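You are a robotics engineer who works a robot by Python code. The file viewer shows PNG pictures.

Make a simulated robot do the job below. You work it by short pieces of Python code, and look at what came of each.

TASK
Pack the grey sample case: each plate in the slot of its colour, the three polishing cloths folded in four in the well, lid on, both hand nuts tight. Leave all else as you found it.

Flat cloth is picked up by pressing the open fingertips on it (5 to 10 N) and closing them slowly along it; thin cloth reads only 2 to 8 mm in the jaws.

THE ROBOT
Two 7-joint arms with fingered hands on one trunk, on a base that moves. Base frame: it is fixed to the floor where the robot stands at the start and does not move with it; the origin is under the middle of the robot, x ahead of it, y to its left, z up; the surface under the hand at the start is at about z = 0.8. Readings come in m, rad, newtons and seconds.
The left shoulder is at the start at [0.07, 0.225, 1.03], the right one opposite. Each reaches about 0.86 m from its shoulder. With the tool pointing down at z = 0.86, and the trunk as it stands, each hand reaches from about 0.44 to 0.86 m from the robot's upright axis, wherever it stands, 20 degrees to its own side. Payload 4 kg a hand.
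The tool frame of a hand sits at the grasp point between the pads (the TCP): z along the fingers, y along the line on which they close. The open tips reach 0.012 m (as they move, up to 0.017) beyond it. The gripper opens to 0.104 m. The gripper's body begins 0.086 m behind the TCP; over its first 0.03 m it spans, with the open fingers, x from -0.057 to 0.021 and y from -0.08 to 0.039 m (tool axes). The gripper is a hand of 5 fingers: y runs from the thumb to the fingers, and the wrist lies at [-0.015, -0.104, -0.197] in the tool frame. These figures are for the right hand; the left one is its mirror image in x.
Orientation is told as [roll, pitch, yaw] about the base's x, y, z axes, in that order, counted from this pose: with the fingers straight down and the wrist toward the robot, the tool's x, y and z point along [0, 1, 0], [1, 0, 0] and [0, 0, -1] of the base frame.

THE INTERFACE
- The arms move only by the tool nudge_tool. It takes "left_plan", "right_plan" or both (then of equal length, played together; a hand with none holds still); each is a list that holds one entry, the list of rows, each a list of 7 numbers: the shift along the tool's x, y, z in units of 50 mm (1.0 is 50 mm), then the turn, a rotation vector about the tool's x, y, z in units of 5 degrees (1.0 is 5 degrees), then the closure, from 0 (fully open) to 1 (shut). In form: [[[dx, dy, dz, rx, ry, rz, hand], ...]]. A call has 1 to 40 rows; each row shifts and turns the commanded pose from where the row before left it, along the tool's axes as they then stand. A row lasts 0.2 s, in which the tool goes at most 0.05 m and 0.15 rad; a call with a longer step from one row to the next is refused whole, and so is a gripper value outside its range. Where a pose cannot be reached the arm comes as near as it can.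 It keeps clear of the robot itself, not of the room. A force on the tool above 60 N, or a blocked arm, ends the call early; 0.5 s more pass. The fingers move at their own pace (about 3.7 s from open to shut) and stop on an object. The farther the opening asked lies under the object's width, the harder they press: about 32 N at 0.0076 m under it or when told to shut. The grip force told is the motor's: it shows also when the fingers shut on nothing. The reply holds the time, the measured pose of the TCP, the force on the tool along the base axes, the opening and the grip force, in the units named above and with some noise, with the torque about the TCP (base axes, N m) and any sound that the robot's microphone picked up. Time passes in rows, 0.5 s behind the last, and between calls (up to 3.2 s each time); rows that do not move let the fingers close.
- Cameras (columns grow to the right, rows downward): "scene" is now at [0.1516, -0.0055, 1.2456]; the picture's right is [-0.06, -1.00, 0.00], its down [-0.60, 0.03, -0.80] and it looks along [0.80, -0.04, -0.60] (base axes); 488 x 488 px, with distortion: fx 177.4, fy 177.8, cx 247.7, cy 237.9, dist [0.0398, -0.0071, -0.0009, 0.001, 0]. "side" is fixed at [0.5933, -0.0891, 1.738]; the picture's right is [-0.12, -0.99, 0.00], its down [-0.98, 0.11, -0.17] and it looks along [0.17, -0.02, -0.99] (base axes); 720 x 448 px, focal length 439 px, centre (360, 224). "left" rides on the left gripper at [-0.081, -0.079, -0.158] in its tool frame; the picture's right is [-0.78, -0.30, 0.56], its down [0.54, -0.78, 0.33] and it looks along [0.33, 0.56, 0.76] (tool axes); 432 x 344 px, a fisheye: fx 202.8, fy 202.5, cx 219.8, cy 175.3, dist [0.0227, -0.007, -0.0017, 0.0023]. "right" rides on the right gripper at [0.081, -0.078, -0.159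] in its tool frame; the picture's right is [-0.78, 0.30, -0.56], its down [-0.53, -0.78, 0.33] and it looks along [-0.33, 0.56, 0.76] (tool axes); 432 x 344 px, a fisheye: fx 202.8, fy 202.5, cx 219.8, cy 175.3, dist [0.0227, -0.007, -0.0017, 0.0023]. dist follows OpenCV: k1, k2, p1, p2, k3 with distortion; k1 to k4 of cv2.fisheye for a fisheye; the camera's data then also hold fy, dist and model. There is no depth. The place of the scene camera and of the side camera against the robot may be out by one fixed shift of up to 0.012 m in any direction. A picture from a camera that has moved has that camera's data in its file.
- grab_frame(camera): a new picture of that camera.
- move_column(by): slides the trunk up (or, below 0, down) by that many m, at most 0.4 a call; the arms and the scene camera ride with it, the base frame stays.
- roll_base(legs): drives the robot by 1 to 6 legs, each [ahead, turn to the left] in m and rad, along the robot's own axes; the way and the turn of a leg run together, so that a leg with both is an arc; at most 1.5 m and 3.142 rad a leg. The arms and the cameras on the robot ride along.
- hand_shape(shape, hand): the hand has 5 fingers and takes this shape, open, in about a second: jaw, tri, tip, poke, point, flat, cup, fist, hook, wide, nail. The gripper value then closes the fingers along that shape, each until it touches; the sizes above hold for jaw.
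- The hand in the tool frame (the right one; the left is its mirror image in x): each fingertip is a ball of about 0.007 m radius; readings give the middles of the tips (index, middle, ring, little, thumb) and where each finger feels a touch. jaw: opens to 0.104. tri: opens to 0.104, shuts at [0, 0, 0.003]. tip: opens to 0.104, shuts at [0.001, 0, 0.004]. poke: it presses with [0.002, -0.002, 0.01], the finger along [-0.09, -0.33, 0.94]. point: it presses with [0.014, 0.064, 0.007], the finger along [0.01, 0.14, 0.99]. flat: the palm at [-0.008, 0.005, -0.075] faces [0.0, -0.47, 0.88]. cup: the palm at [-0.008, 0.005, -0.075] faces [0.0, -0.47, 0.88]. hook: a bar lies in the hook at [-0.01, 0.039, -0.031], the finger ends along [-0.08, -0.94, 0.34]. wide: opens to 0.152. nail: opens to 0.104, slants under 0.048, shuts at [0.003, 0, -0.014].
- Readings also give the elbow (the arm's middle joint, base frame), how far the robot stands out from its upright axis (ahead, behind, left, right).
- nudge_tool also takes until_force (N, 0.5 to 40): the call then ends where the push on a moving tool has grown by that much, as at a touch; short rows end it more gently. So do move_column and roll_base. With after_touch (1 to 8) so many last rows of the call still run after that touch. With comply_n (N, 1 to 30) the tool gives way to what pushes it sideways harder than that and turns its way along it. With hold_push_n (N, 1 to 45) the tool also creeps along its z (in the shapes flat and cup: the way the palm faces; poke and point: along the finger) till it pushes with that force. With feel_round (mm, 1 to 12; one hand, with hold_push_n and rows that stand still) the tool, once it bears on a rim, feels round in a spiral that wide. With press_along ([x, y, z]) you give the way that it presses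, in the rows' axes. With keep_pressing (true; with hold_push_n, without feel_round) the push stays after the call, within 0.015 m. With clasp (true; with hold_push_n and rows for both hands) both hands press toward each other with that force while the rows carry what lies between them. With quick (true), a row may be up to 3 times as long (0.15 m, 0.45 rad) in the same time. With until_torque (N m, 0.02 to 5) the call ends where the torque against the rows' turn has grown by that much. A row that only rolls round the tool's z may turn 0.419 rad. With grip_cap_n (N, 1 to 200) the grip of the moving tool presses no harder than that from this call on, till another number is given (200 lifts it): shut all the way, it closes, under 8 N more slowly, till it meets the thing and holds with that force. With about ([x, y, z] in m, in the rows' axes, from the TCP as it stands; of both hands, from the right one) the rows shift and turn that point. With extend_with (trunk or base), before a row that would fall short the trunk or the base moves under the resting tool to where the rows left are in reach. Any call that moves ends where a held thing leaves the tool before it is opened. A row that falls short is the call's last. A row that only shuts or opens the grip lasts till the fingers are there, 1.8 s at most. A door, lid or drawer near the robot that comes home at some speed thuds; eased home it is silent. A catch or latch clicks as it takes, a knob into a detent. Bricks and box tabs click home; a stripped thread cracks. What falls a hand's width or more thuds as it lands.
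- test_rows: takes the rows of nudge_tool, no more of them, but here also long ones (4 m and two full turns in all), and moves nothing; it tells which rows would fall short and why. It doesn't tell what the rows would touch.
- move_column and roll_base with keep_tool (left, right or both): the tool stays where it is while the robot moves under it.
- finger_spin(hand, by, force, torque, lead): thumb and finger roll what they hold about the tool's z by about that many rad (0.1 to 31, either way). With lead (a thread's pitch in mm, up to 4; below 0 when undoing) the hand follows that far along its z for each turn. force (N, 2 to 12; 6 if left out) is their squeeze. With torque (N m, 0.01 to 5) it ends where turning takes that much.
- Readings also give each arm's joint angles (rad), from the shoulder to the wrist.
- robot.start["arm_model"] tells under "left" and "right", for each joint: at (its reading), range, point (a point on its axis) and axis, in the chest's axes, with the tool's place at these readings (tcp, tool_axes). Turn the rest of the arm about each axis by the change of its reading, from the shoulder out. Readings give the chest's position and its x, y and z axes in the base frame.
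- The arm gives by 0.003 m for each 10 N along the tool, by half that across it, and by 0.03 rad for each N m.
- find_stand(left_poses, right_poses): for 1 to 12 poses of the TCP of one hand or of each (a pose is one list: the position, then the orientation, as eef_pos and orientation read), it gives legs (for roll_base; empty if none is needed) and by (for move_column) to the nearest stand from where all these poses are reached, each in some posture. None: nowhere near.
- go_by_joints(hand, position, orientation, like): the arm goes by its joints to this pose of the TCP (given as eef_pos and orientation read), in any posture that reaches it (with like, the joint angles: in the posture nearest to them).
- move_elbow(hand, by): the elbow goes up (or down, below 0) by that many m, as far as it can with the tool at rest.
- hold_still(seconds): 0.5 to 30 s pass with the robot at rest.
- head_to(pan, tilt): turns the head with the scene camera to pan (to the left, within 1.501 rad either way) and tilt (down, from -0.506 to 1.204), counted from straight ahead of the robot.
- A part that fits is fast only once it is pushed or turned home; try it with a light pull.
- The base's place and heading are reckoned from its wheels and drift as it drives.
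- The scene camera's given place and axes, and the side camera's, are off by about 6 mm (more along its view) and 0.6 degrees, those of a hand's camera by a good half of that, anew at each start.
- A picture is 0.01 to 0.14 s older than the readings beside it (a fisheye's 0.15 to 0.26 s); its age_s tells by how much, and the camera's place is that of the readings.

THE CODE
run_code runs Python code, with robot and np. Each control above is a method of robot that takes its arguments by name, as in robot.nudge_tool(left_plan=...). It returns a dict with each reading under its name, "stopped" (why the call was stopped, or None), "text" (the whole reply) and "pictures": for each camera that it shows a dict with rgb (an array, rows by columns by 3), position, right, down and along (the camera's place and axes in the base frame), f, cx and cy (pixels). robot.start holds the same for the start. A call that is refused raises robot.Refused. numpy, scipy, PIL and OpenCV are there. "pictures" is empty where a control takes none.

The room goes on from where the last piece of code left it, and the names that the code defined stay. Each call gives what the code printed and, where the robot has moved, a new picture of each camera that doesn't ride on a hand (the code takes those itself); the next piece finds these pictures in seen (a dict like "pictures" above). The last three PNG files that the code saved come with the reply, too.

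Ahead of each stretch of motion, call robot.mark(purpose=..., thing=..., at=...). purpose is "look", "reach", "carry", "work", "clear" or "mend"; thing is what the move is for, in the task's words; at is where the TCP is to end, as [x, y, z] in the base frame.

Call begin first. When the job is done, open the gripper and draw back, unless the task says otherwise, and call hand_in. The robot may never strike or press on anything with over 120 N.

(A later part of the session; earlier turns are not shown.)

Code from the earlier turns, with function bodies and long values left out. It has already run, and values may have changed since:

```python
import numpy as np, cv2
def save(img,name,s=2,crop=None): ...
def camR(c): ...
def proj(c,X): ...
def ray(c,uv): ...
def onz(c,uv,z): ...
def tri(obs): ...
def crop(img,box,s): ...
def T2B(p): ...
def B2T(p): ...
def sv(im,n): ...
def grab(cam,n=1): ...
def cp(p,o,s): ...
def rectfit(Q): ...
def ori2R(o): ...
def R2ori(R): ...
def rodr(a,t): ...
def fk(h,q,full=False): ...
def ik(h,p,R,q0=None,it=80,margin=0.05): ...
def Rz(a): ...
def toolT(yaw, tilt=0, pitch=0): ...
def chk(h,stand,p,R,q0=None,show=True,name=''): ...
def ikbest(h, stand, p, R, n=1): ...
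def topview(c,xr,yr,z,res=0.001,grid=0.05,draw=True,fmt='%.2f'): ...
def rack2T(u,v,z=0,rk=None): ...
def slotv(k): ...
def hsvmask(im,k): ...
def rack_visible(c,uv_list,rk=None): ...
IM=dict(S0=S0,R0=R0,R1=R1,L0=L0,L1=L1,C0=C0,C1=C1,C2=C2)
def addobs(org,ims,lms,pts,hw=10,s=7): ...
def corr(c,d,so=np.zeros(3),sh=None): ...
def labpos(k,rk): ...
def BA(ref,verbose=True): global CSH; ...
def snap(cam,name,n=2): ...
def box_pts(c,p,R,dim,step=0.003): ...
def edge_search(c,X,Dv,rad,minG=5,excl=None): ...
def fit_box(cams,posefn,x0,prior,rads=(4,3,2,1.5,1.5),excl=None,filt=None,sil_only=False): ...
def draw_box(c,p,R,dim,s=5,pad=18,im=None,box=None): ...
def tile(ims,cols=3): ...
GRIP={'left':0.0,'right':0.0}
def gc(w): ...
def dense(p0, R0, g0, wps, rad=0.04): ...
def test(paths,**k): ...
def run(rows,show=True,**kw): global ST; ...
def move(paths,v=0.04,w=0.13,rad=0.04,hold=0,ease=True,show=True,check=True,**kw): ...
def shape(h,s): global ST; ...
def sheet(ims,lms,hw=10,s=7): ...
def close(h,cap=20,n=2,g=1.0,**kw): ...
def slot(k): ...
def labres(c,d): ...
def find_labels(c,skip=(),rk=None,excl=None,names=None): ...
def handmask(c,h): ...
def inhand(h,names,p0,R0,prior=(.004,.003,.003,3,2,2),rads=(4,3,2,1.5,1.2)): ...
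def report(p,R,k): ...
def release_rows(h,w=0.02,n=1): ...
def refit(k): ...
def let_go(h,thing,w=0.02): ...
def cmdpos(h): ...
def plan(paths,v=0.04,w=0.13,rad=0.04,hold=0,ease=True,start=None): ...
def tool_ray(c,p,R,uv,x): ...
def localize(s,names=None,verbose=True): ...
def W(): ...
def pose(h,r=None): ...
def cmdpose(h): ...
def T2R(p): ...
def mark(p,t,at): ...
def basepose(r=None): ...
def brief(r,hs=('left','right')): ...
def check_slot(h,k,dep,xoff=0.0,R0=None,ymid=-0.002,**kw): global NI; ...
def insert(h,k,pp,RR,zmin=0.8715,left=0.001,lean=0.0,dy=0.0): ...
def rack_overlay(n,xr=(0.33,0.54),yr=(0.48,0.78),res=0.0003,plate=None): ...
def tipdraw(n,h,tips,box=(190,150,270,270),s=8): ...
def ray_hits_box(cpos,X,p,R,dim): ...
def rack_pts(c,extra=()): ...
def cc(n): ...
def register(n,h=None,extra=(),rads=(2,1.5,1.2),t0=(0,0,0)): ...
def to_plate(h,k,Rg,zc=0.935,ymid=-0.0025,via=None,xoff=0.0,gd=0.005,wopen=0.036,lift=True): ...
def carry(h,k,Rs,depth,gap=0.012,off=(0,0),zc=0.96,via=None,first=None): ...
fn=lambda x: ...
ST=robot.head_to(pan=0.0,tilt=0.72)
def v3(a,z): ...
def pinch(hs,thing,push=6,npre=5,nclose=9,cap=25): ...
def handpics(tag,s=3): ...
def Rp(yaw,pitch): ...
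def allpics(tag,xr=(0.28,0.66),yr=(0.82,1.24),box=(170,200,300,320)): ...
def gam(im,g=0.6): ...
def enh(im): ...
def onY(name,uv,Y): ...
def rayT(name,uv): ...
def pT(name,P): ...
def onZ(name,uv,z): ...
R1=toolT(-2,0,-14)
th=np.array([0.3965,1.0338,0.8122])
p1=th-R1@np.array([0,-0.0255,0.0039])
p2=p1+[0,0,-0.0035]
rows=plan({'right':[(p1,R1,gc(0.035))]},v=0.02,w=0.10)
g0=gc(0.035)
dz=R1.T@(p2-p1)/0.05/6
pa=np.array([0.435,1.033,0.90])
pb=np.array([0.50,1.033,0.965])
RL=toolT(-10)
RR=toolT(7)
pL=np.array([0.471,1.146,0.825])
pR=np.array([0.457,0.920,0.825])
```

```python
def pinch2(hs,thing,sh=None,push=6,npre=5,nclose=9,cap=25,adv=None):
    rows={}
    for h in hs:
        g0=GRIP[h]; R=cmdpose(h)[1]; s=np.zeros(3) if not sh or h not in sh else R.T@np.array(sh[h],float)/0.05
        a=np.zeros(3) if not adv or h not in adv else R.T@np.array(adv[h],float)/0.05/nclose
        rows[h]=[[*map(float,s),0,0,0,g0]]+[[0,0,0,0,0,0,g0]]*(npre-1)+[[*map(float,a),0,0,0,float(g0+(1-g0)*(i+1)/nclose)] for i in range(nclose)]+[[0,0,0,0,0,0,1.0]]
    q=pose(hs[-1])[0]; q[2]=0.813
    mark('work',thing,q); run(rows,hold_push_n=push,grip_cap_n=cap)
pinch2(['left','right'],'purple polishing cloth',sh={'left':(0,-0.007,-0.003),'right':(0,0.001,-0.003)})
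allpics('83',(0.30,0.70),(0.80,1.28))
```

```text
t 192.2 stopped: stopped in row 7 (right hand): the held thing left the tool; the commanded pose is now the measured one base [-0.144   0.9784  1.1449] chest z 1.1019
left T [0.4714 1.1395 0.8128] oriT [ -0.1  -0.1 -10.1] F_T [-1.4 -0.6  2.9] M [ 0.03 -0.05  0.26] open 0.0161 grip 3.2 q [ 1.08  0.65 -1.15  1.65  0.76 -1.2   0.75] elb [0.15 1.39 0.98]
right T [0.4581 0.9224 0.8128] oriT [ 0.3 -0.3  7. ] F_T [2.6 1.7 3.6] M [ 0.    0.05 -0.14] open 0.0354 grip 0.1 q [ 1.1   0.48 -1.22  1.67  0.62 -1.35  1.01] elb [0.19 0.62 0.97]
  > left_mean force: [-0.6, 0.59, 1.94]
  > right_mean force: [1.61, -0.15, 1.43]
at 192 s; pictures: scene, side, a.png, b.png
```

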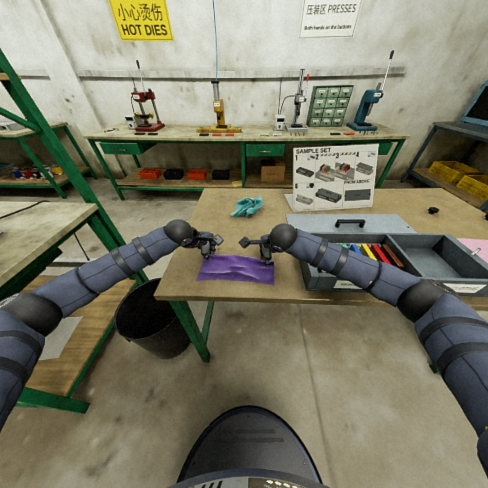

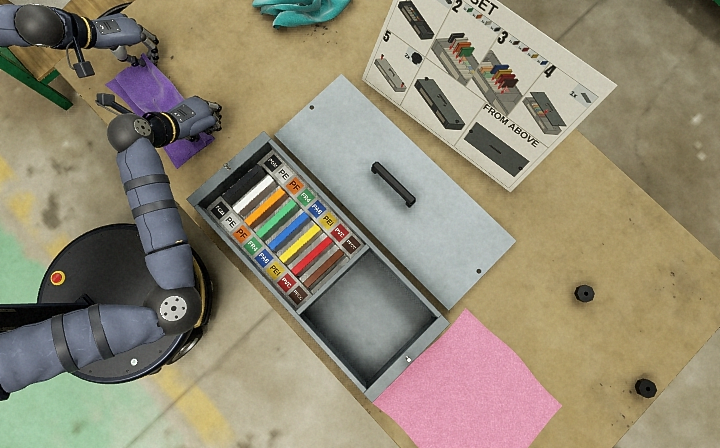

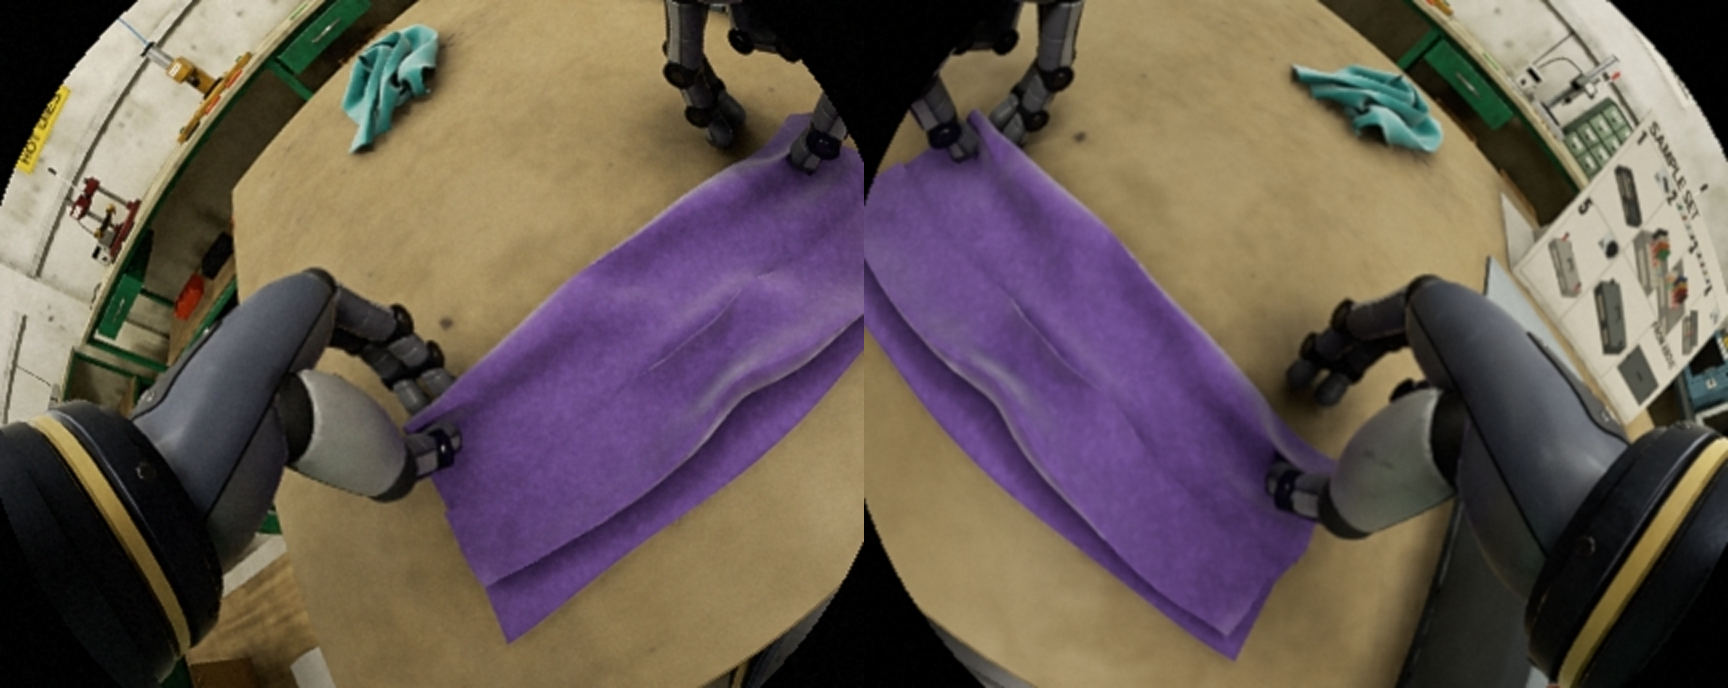

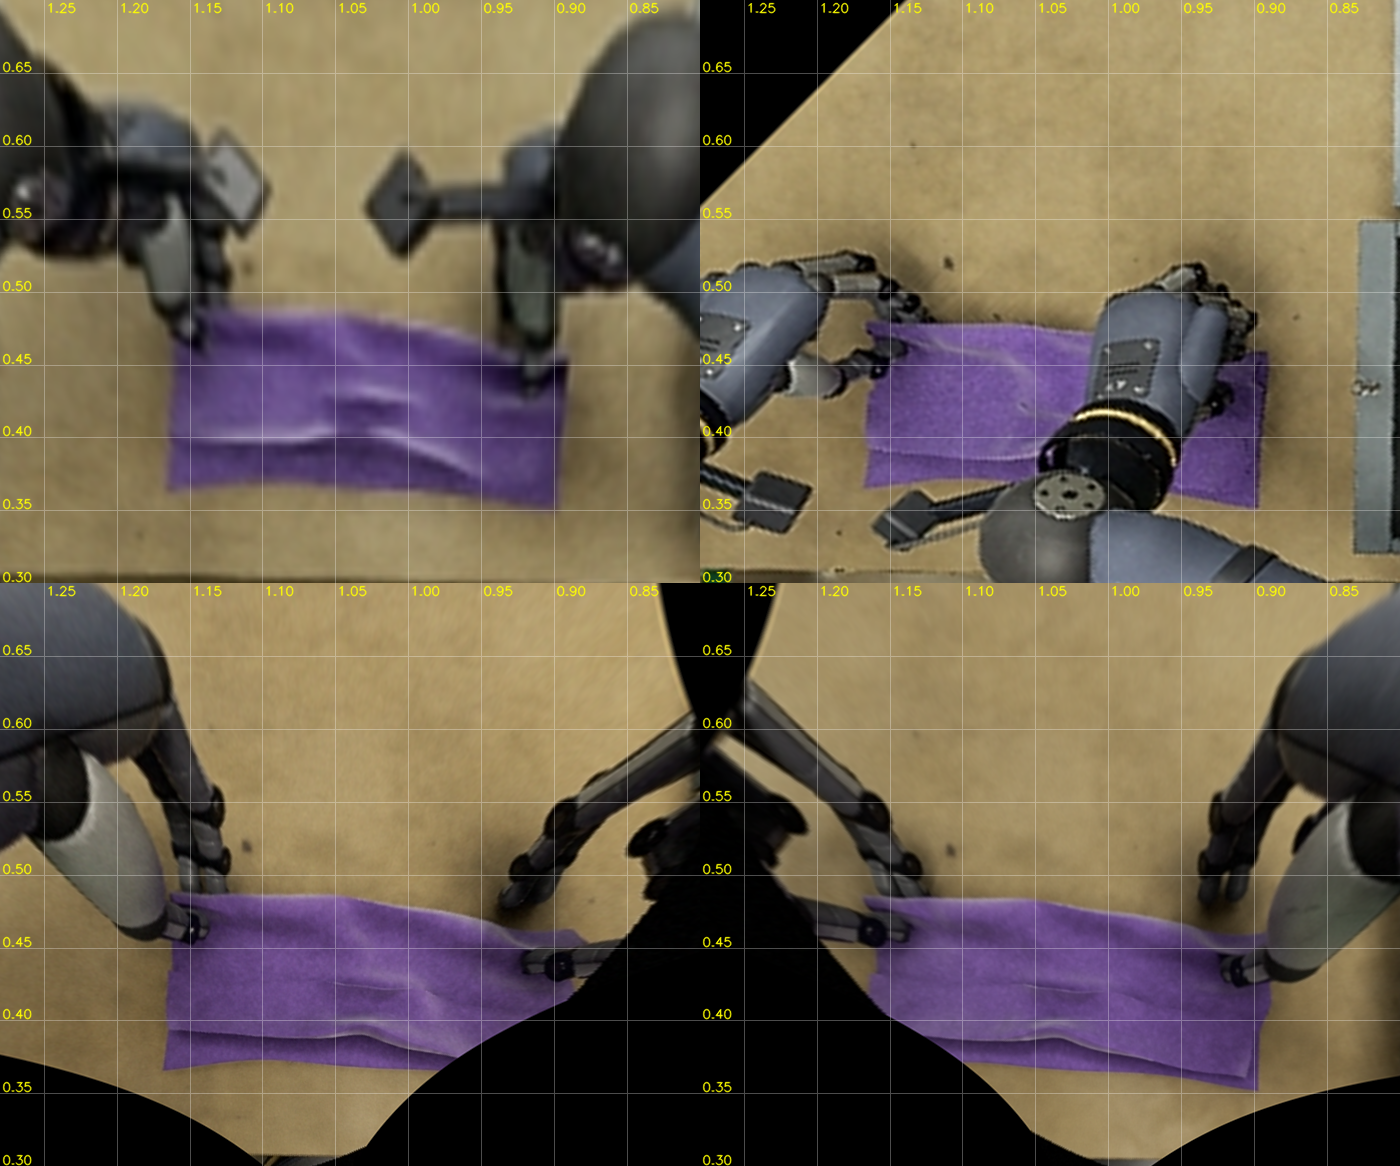

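```python
print(ST['text'])
for h in ('left','right'):
    p,R=pose(h); print(h,(p+np.array(ST[h+'_fingertips'])@R.T).round(4))
a=crop(IM['L83']['rgb'],(150,130,330,330),4); b=crop(IM['R83']['rgb'],(110,130,290,330),4)
c=crop(IM['L83']['rgb'],(322,20,432,120),6); d=crop(IM['R83']['rgb'],(0,20,130,120),6)
sv(np.hstack([gam(a,0.7),gam(b,0.7)]),'c.png'); sv(np.hstack([gam(d,0.7),gam(c,0.7)]),'d.png')
```

```text
clock: 192.2
left_eef_pos: [1.1744, 0.3279, 0.8128]
left_orientation: [-0.002, -0.002, -1.091]
left_wrist_force: [-1.3, 0.7, 2.9]
left_mean force: [-0.6, 0.59, 1.94]
left_moment: [-0.02, -0.06, 0.26]
left_opening: 0.0161
left_grasp_force: 3.2
left_shape: tri
left_fingertips: [[-0.0076, 0.0141, 0.0039], [0.0095, 0.0147, 0.0028], [0.0251, -0.0057, -0.0618], [0.0372, -0.007, -0.0679], [-0.0005, -0.0115, 0.0019]]
left_joint angles: [1.075, 0.653, -1.152, 1.651, 0.763, -1.199, 0.749]
left_elbow: [1.187, 0.733, 0.979]
right_eef_pos: [0.9943, 0.2059, 0.8128]
right_orientation: [0.005, -0.005, -0.792]
right_wrist_force: [3.0, -1.0, 3.6]
right_mean force: [1.61, -0.15, 1.43]
right_moment: [0.04, 0.03, -0.14]
right_opening: 0.0354
right_grasp_force: 0.1
right_shape: tri
right_fingertips: [[0.0087, 0.0265, 0.0032], [-0.0086, 0.0248, 0.0041], [-0.0247, -0.0073, -0.0576], [-0.0362, -0.0079, -0.0632], [0.0004, -0.0272, 0.0027]]
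right_joint angles: [1.101, 0.478, -1.223, 1.67, 0.625, -1.353, 1.011]
right_elbow: [0.603, 0.228, 0.972]
left joints allow a turn about the tool's z of: [2.094, -2.443]
right joints allow a turn about the tool's z of: [2.269, -2.269]
trunk travel left (down, up): [-0.597, 0.343]
robot x, y, heading: [0.671, 0.7169, -0.894]
stands out: [0.68, 0.27, 0.49, 0.43]
chest position: [0.6695, 0.7206, 1.1019]
chest axes: [[0.627, -0.779, 0.0001], [0.779, 0.627, -0.0001], [0.0, 0.0002, 1.0]]
head pan, tilt: [-0.002, 0.723]
stops so far: 2
stopped in row 7 (right hand): the held thing left the tool; the commanded pose is now the measured one
left [[0.484  1.1295 0.8089]
 [0.4876 1.1463 0.81  ]
 [0.4701 1.1654 0.8745]
 [0.471  1.1775 0.8806]
 [0.46   1.141  0.8109]]
right [[0.4833 0.9343 0.8098]
 [0.4838 0.9169 0.8088]
 [0.4536 0.8967 0.8702]
 [0.4544 0.8851 0.8758]
 [0.431  0.9195 0.81  ]]
at 192 s; pictures: c.png, d.png
```

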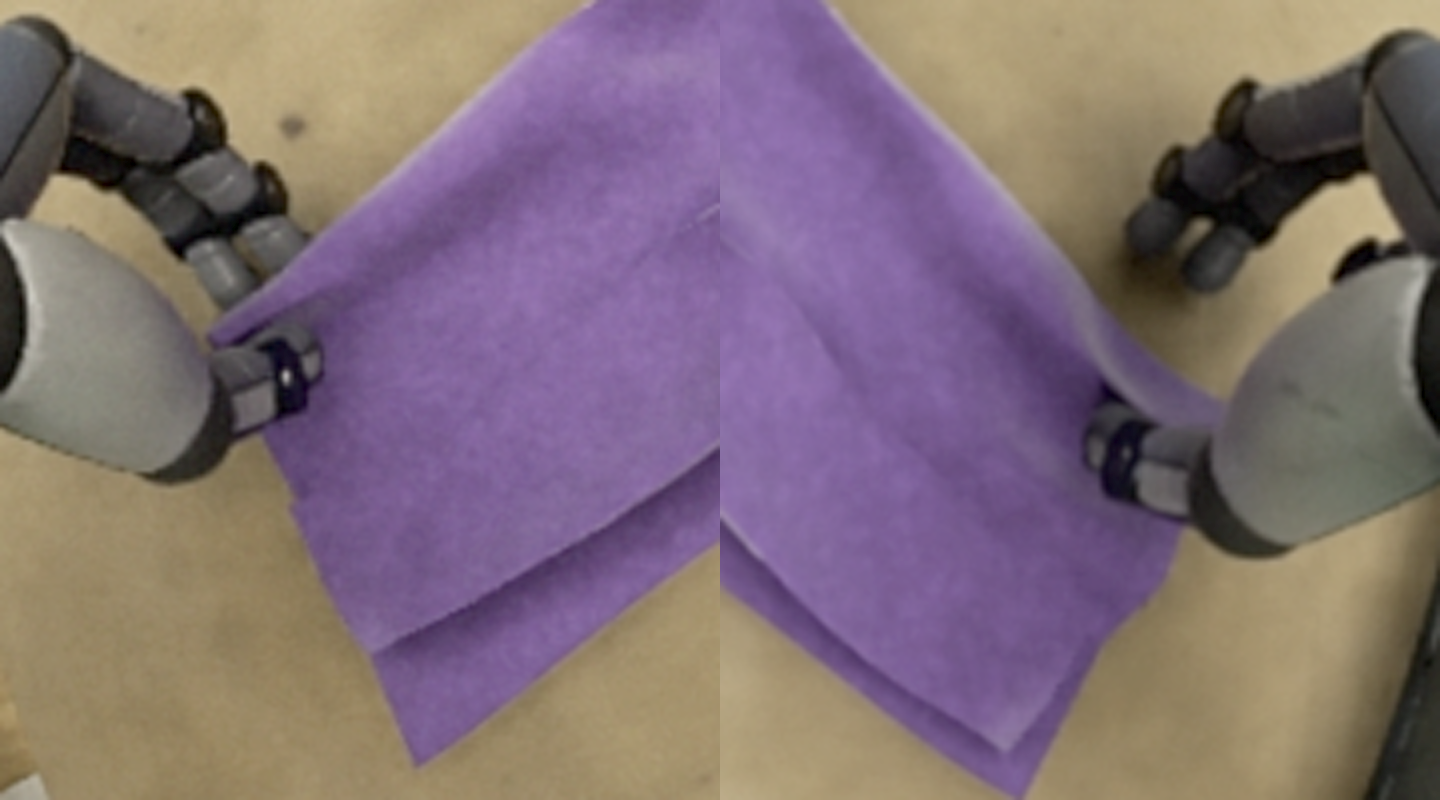

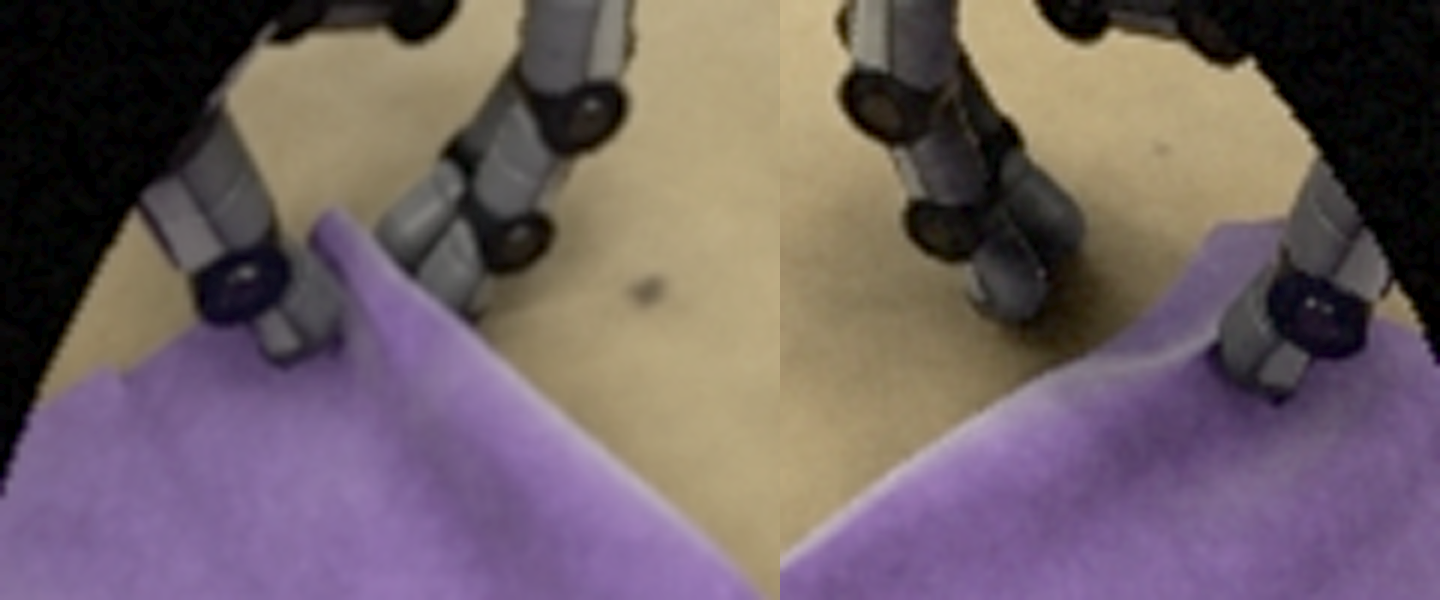

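```python
mark('work','purple polishing cloth',pose('right')[0])
rows={'left':[[0,0,0,0,0,0,gc(0.016)]]+[[0,0,0,0,0,0,1.0]]*7,'right':[[0,0,0,0,0,0,gc(0.0354)]]+[[0,0,0,0,0,0,1.0]]*7}
run(rows,hold_push_n=6,grip_cap_n=25)
allpics('84',(0.30,0.70),(0.80,1.28))
def tipsT(h):
    p,R=pose(h); return (p+np.array(ST[h+'_fingertips'])@R.T).round(4)
print(tipsT('left'),tipsT('right'))
```

```text
t 195.9 stopped: None base [-0.1441  0.9784  1.1449] chest z 1.102
left T [0.4709 1.139  0.8143] oriT [ -0.1  -0.2 -10.1] F_T [-1.5 -1.   5.5] M [0.07 0.02 0.24] open 0.0 grip 25.2 q [ 1.08  0.65 -1.15  1.65  0.76 -1.2   0.75] elb [0.15 1.39 0.98]
right T [0.4573 0.9224 0.8135] oriT [ 0.3 -0.5  7. ] F_T [2.9 2.4 6.4] M [-0.15  0.22 -0.12] open 0.0 grip 24.7 q [ 1.1   0.48 -1.22  1.67  0.62 -1.35  1.01] elb [0.19 0.62 0.97]
  > left_mean force: [-1.53, 0.5, 6.03]
  > right_mean force: [2.7, -0.56, 5.62]
[[0.4737 1.1272 0.8091]
 [0.4781 1.1466 0.8094]
 [0.471  1.1642 0.8804]
 [0.4713 1.1759 0.8842]
 [0.4609 1.1394 0.8099]] [[0.457  0.9312 0.8105]
 [0.4613 0.9138 0.8095]
 [0.4553 0.8965 0.8784]
 [0.455  0.8845 0.8833]
 [0.45   0.921  0.8087]]
at 196 s; pictures: scene, side, a.png, b.png
```

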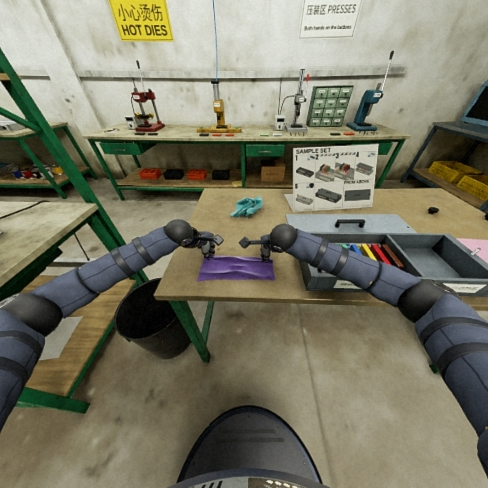

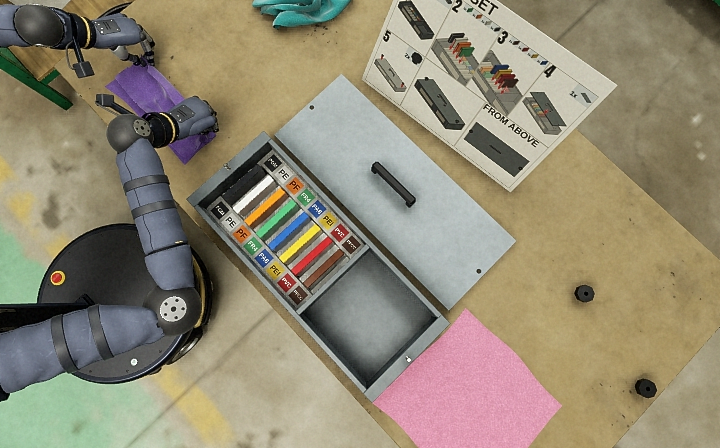

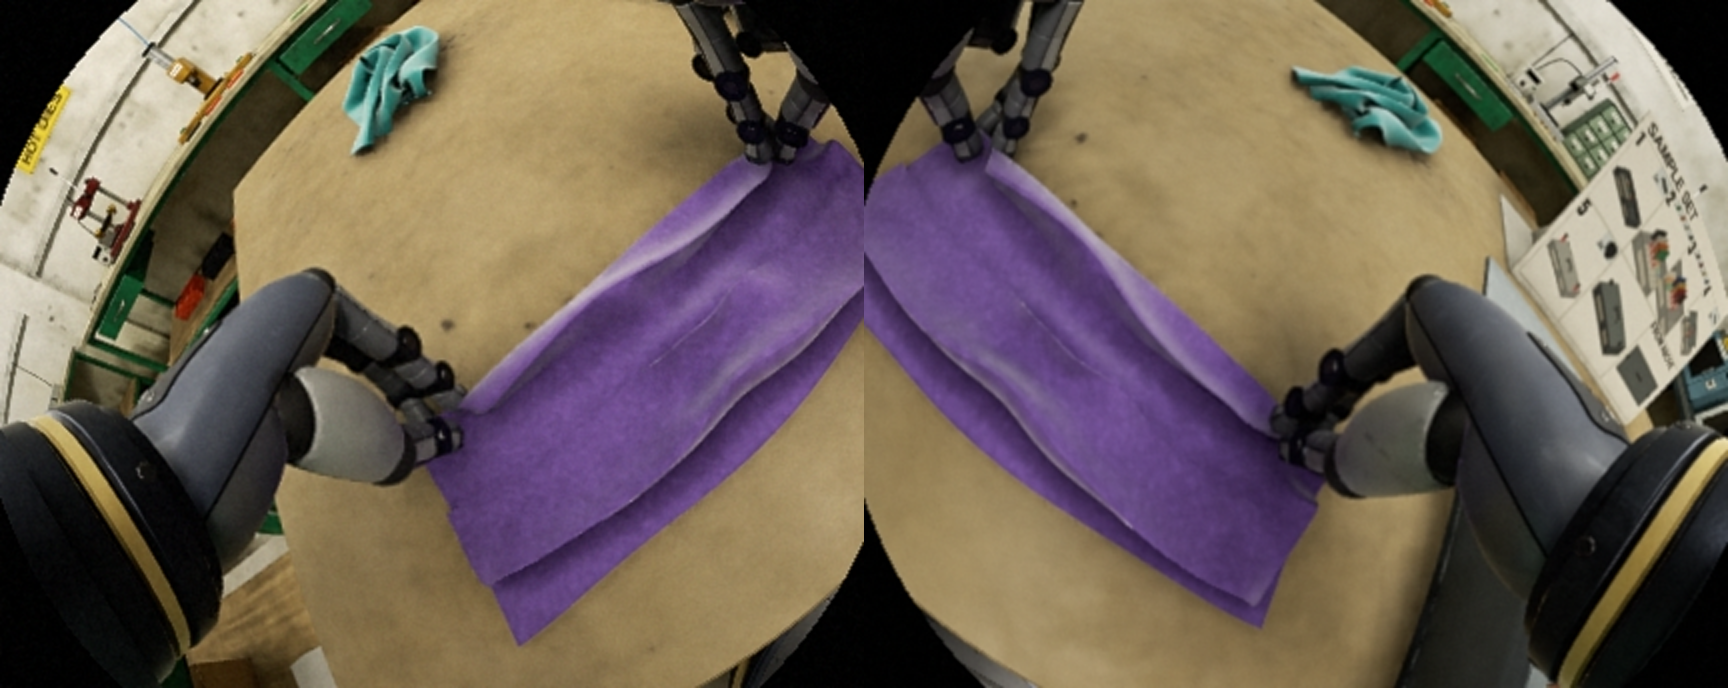

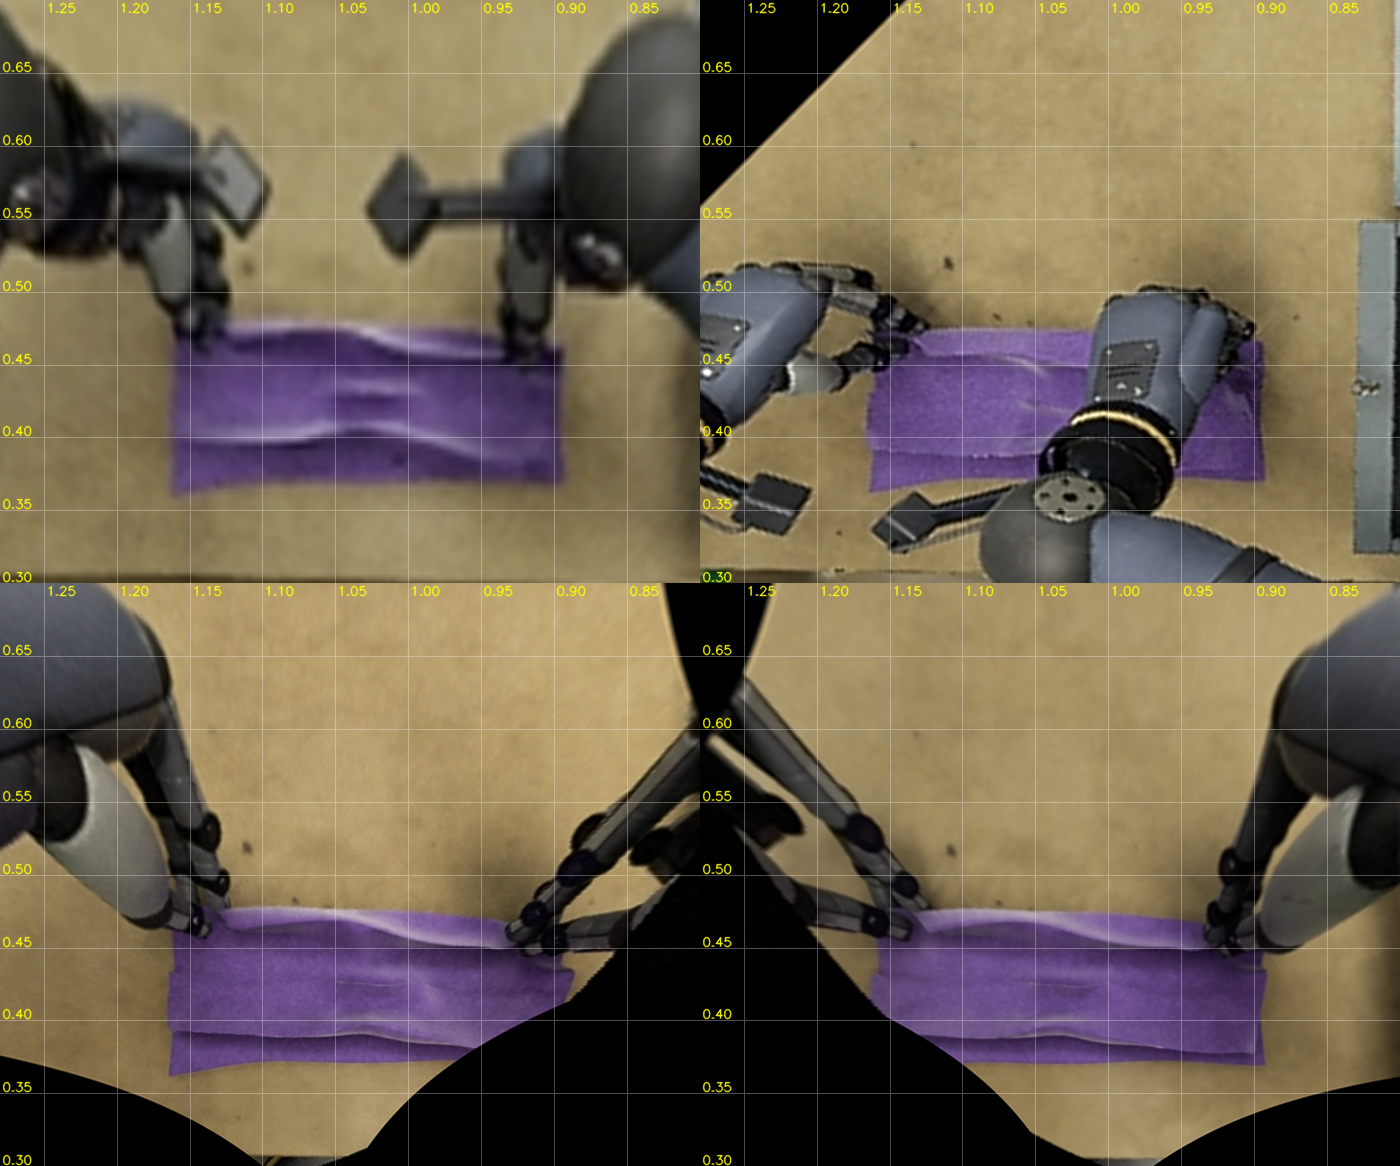

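```python
pl,Rl=cmdpose('left'); pr,Rr=cmdpose('right')
pl=pose('left')[0]; pr=pose('right')[0]
mark('carry','purple polishing cloth',pr+[0,0,0.03])
move({'left':[(pl+[0,0,0.03],None,None)],'right':[(pr+[0,0,0.03],None,None)]},v=0.008,hold=2)
allpics('85',(0.30,0.70),(0.80,1.28))
print(tipsT('left'),tipsT('right'))
```

```text
t 197.6 stopped: None base [-0.1441  0.9784  1.1449] chest z 1.1019
left T [0.4706 1.1385 0.8442] oriT [ -0.1  -0.1 -10.1] F_T [-0.3 -0.5  0.9] M [ 0.02 -0.    0.03] open 0.0 grip 25.5 q [ 1.12  0.66 -1.12  1.68  0.8  -1.26  0.74] elb [0.16 1.39 0.99]
right T [0.4573 0.923  0.8434] oriT [ 0.2 -0.2  7. ] F_T [-0.2  0.3 -0.3] M [ 0.12 -0.3  -0.31] open 0.0 grip 25.1 q [ 1.14  0.48 -1.19  1.7   0.67 -1.42  1.  ] elb [0.2  0.62 0.98]
  > left_mean force: [-0.7, 0.02, 0.91]
  > right_mean force: [0.09, 0.47, -0.46]
[[0.4733 1.1268 0.839 ]
 [0.4777 1.1461 0.8393]
 [0.4708 1.1637 0.9103]
 [0.4711 1.1754 0.9141]
 [0.4606 1.1389 0.8398]] [[0.457  0.9318 0.8403]
 [0.4613 0.9144 0.8394]
 [0.4565 0.8967 0.9095]
 [0.4553 0.8854 0.9133]
 [0.4499 0.9216 0.8387]]
at 198 s; pictures: scene, side, a.png, b.png
```

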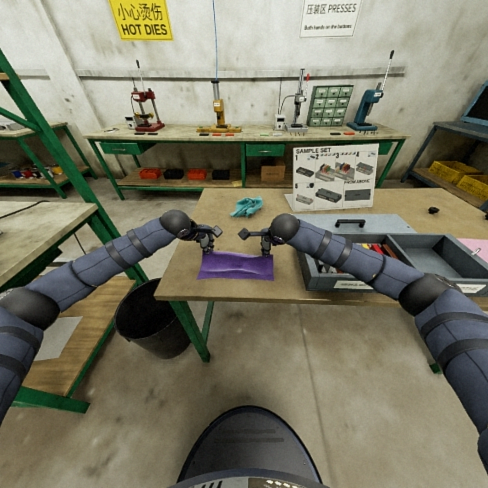

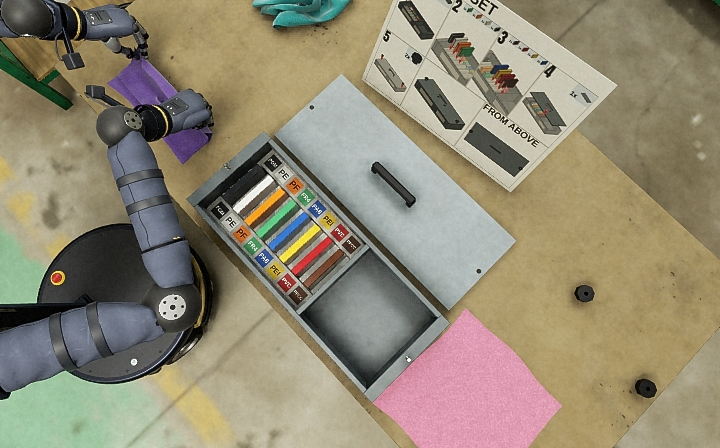

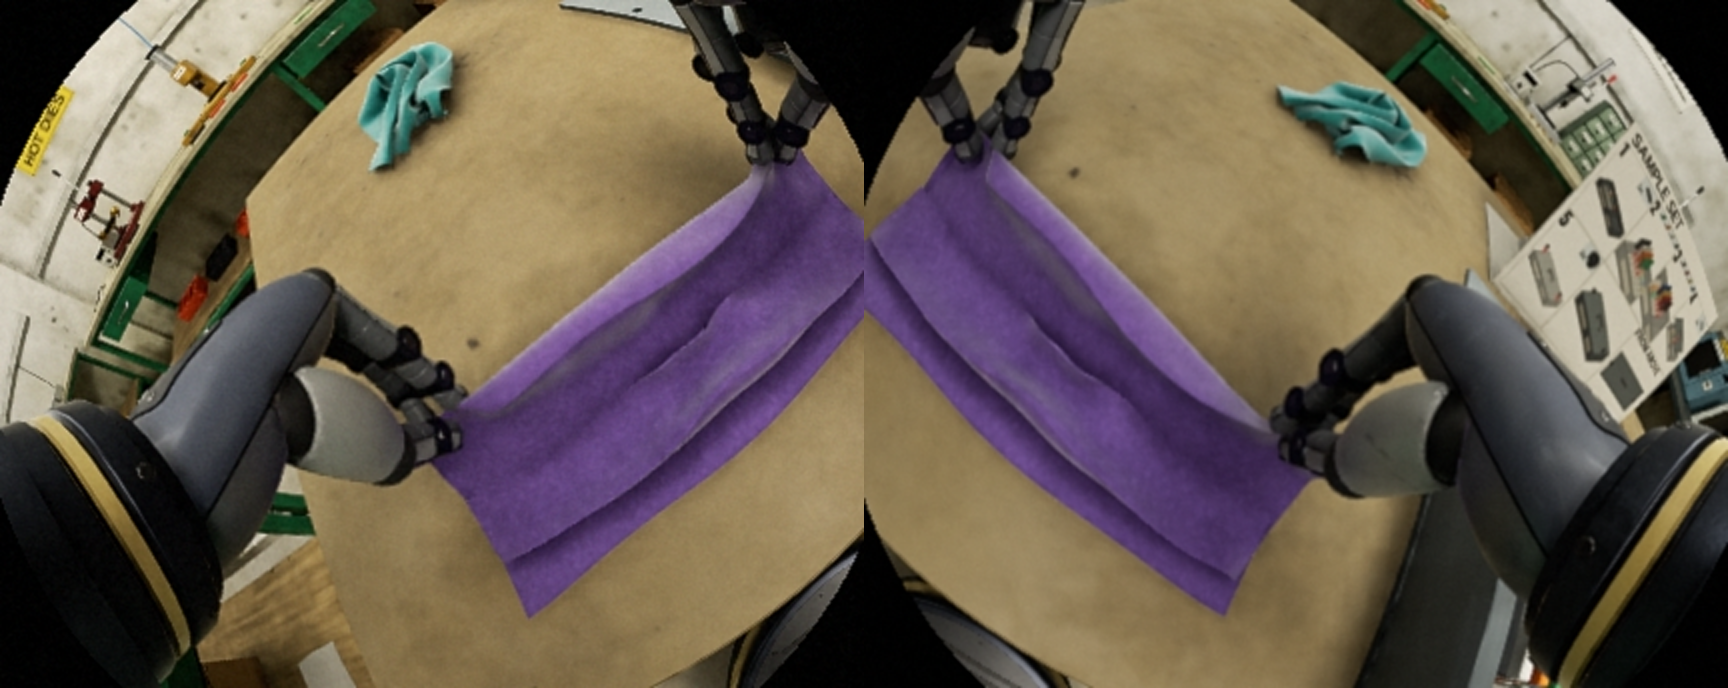

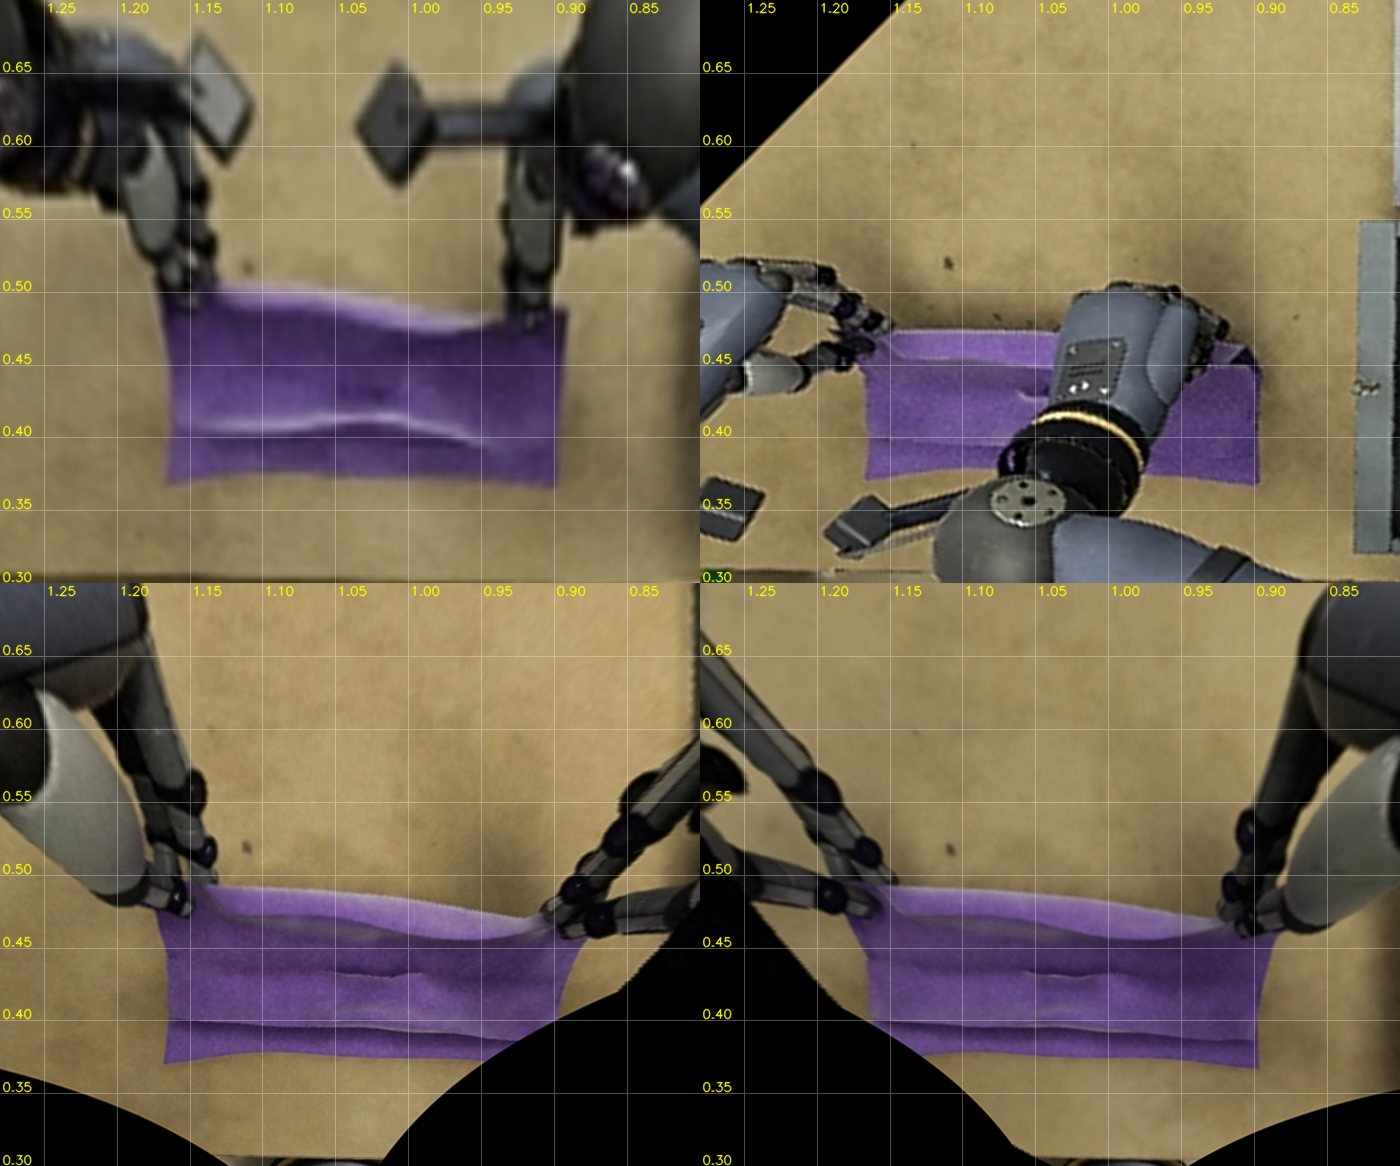

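```python
pl=np.array([0.462,1.139,0.975]); pr=np.array([0.455,0.922,0.975])
mark('carry','purple polishing cloth',pr)
move({'left':[(pl,None,None)],'right':[(pr,None,None)]},v=0.025,hold=3)
allpics('86',(0.30,0.70),(0.80,1.28))
sv(crop(IM['C86']['rgb'],(170,180,310,300),7),'c.png')
```

```text
t 199.7 stopped: None base [-0.1441  0.9784  1.1449] chest z 1.1018
left T [0.4617 1.1383 0.9749] oriT [ -0.1  -0.1 -10.1] F_T [-1.5  0.4  0.2] M [-0.03 -0.19  0.  ] open 0.0 grip 25.3 q [ 1.34  0.64 -1.04  1.71  0.99 -1.5   0.71] elb [0.18 1.39 1.05]
right T [0.4545 0.9222 0.9748] oriT [ 0.3 -0.2  7. ] F_T [ 1.   0.1 -2. ] M [ 0.18 -0.28 -0.01] open 0.0 grip 25.1 q [ 1.36  0.44 -1.08  1.7   0.86 -1.63  0.94] elb [0.22 0.62 1.05]
  > left_mean force: [-0.76, 1.36, 0.8]
  > right_mean force: [0.76, -0.63, -1.87]
at 200 s; pictures: scene, side, a.png, b.png, c.png
```

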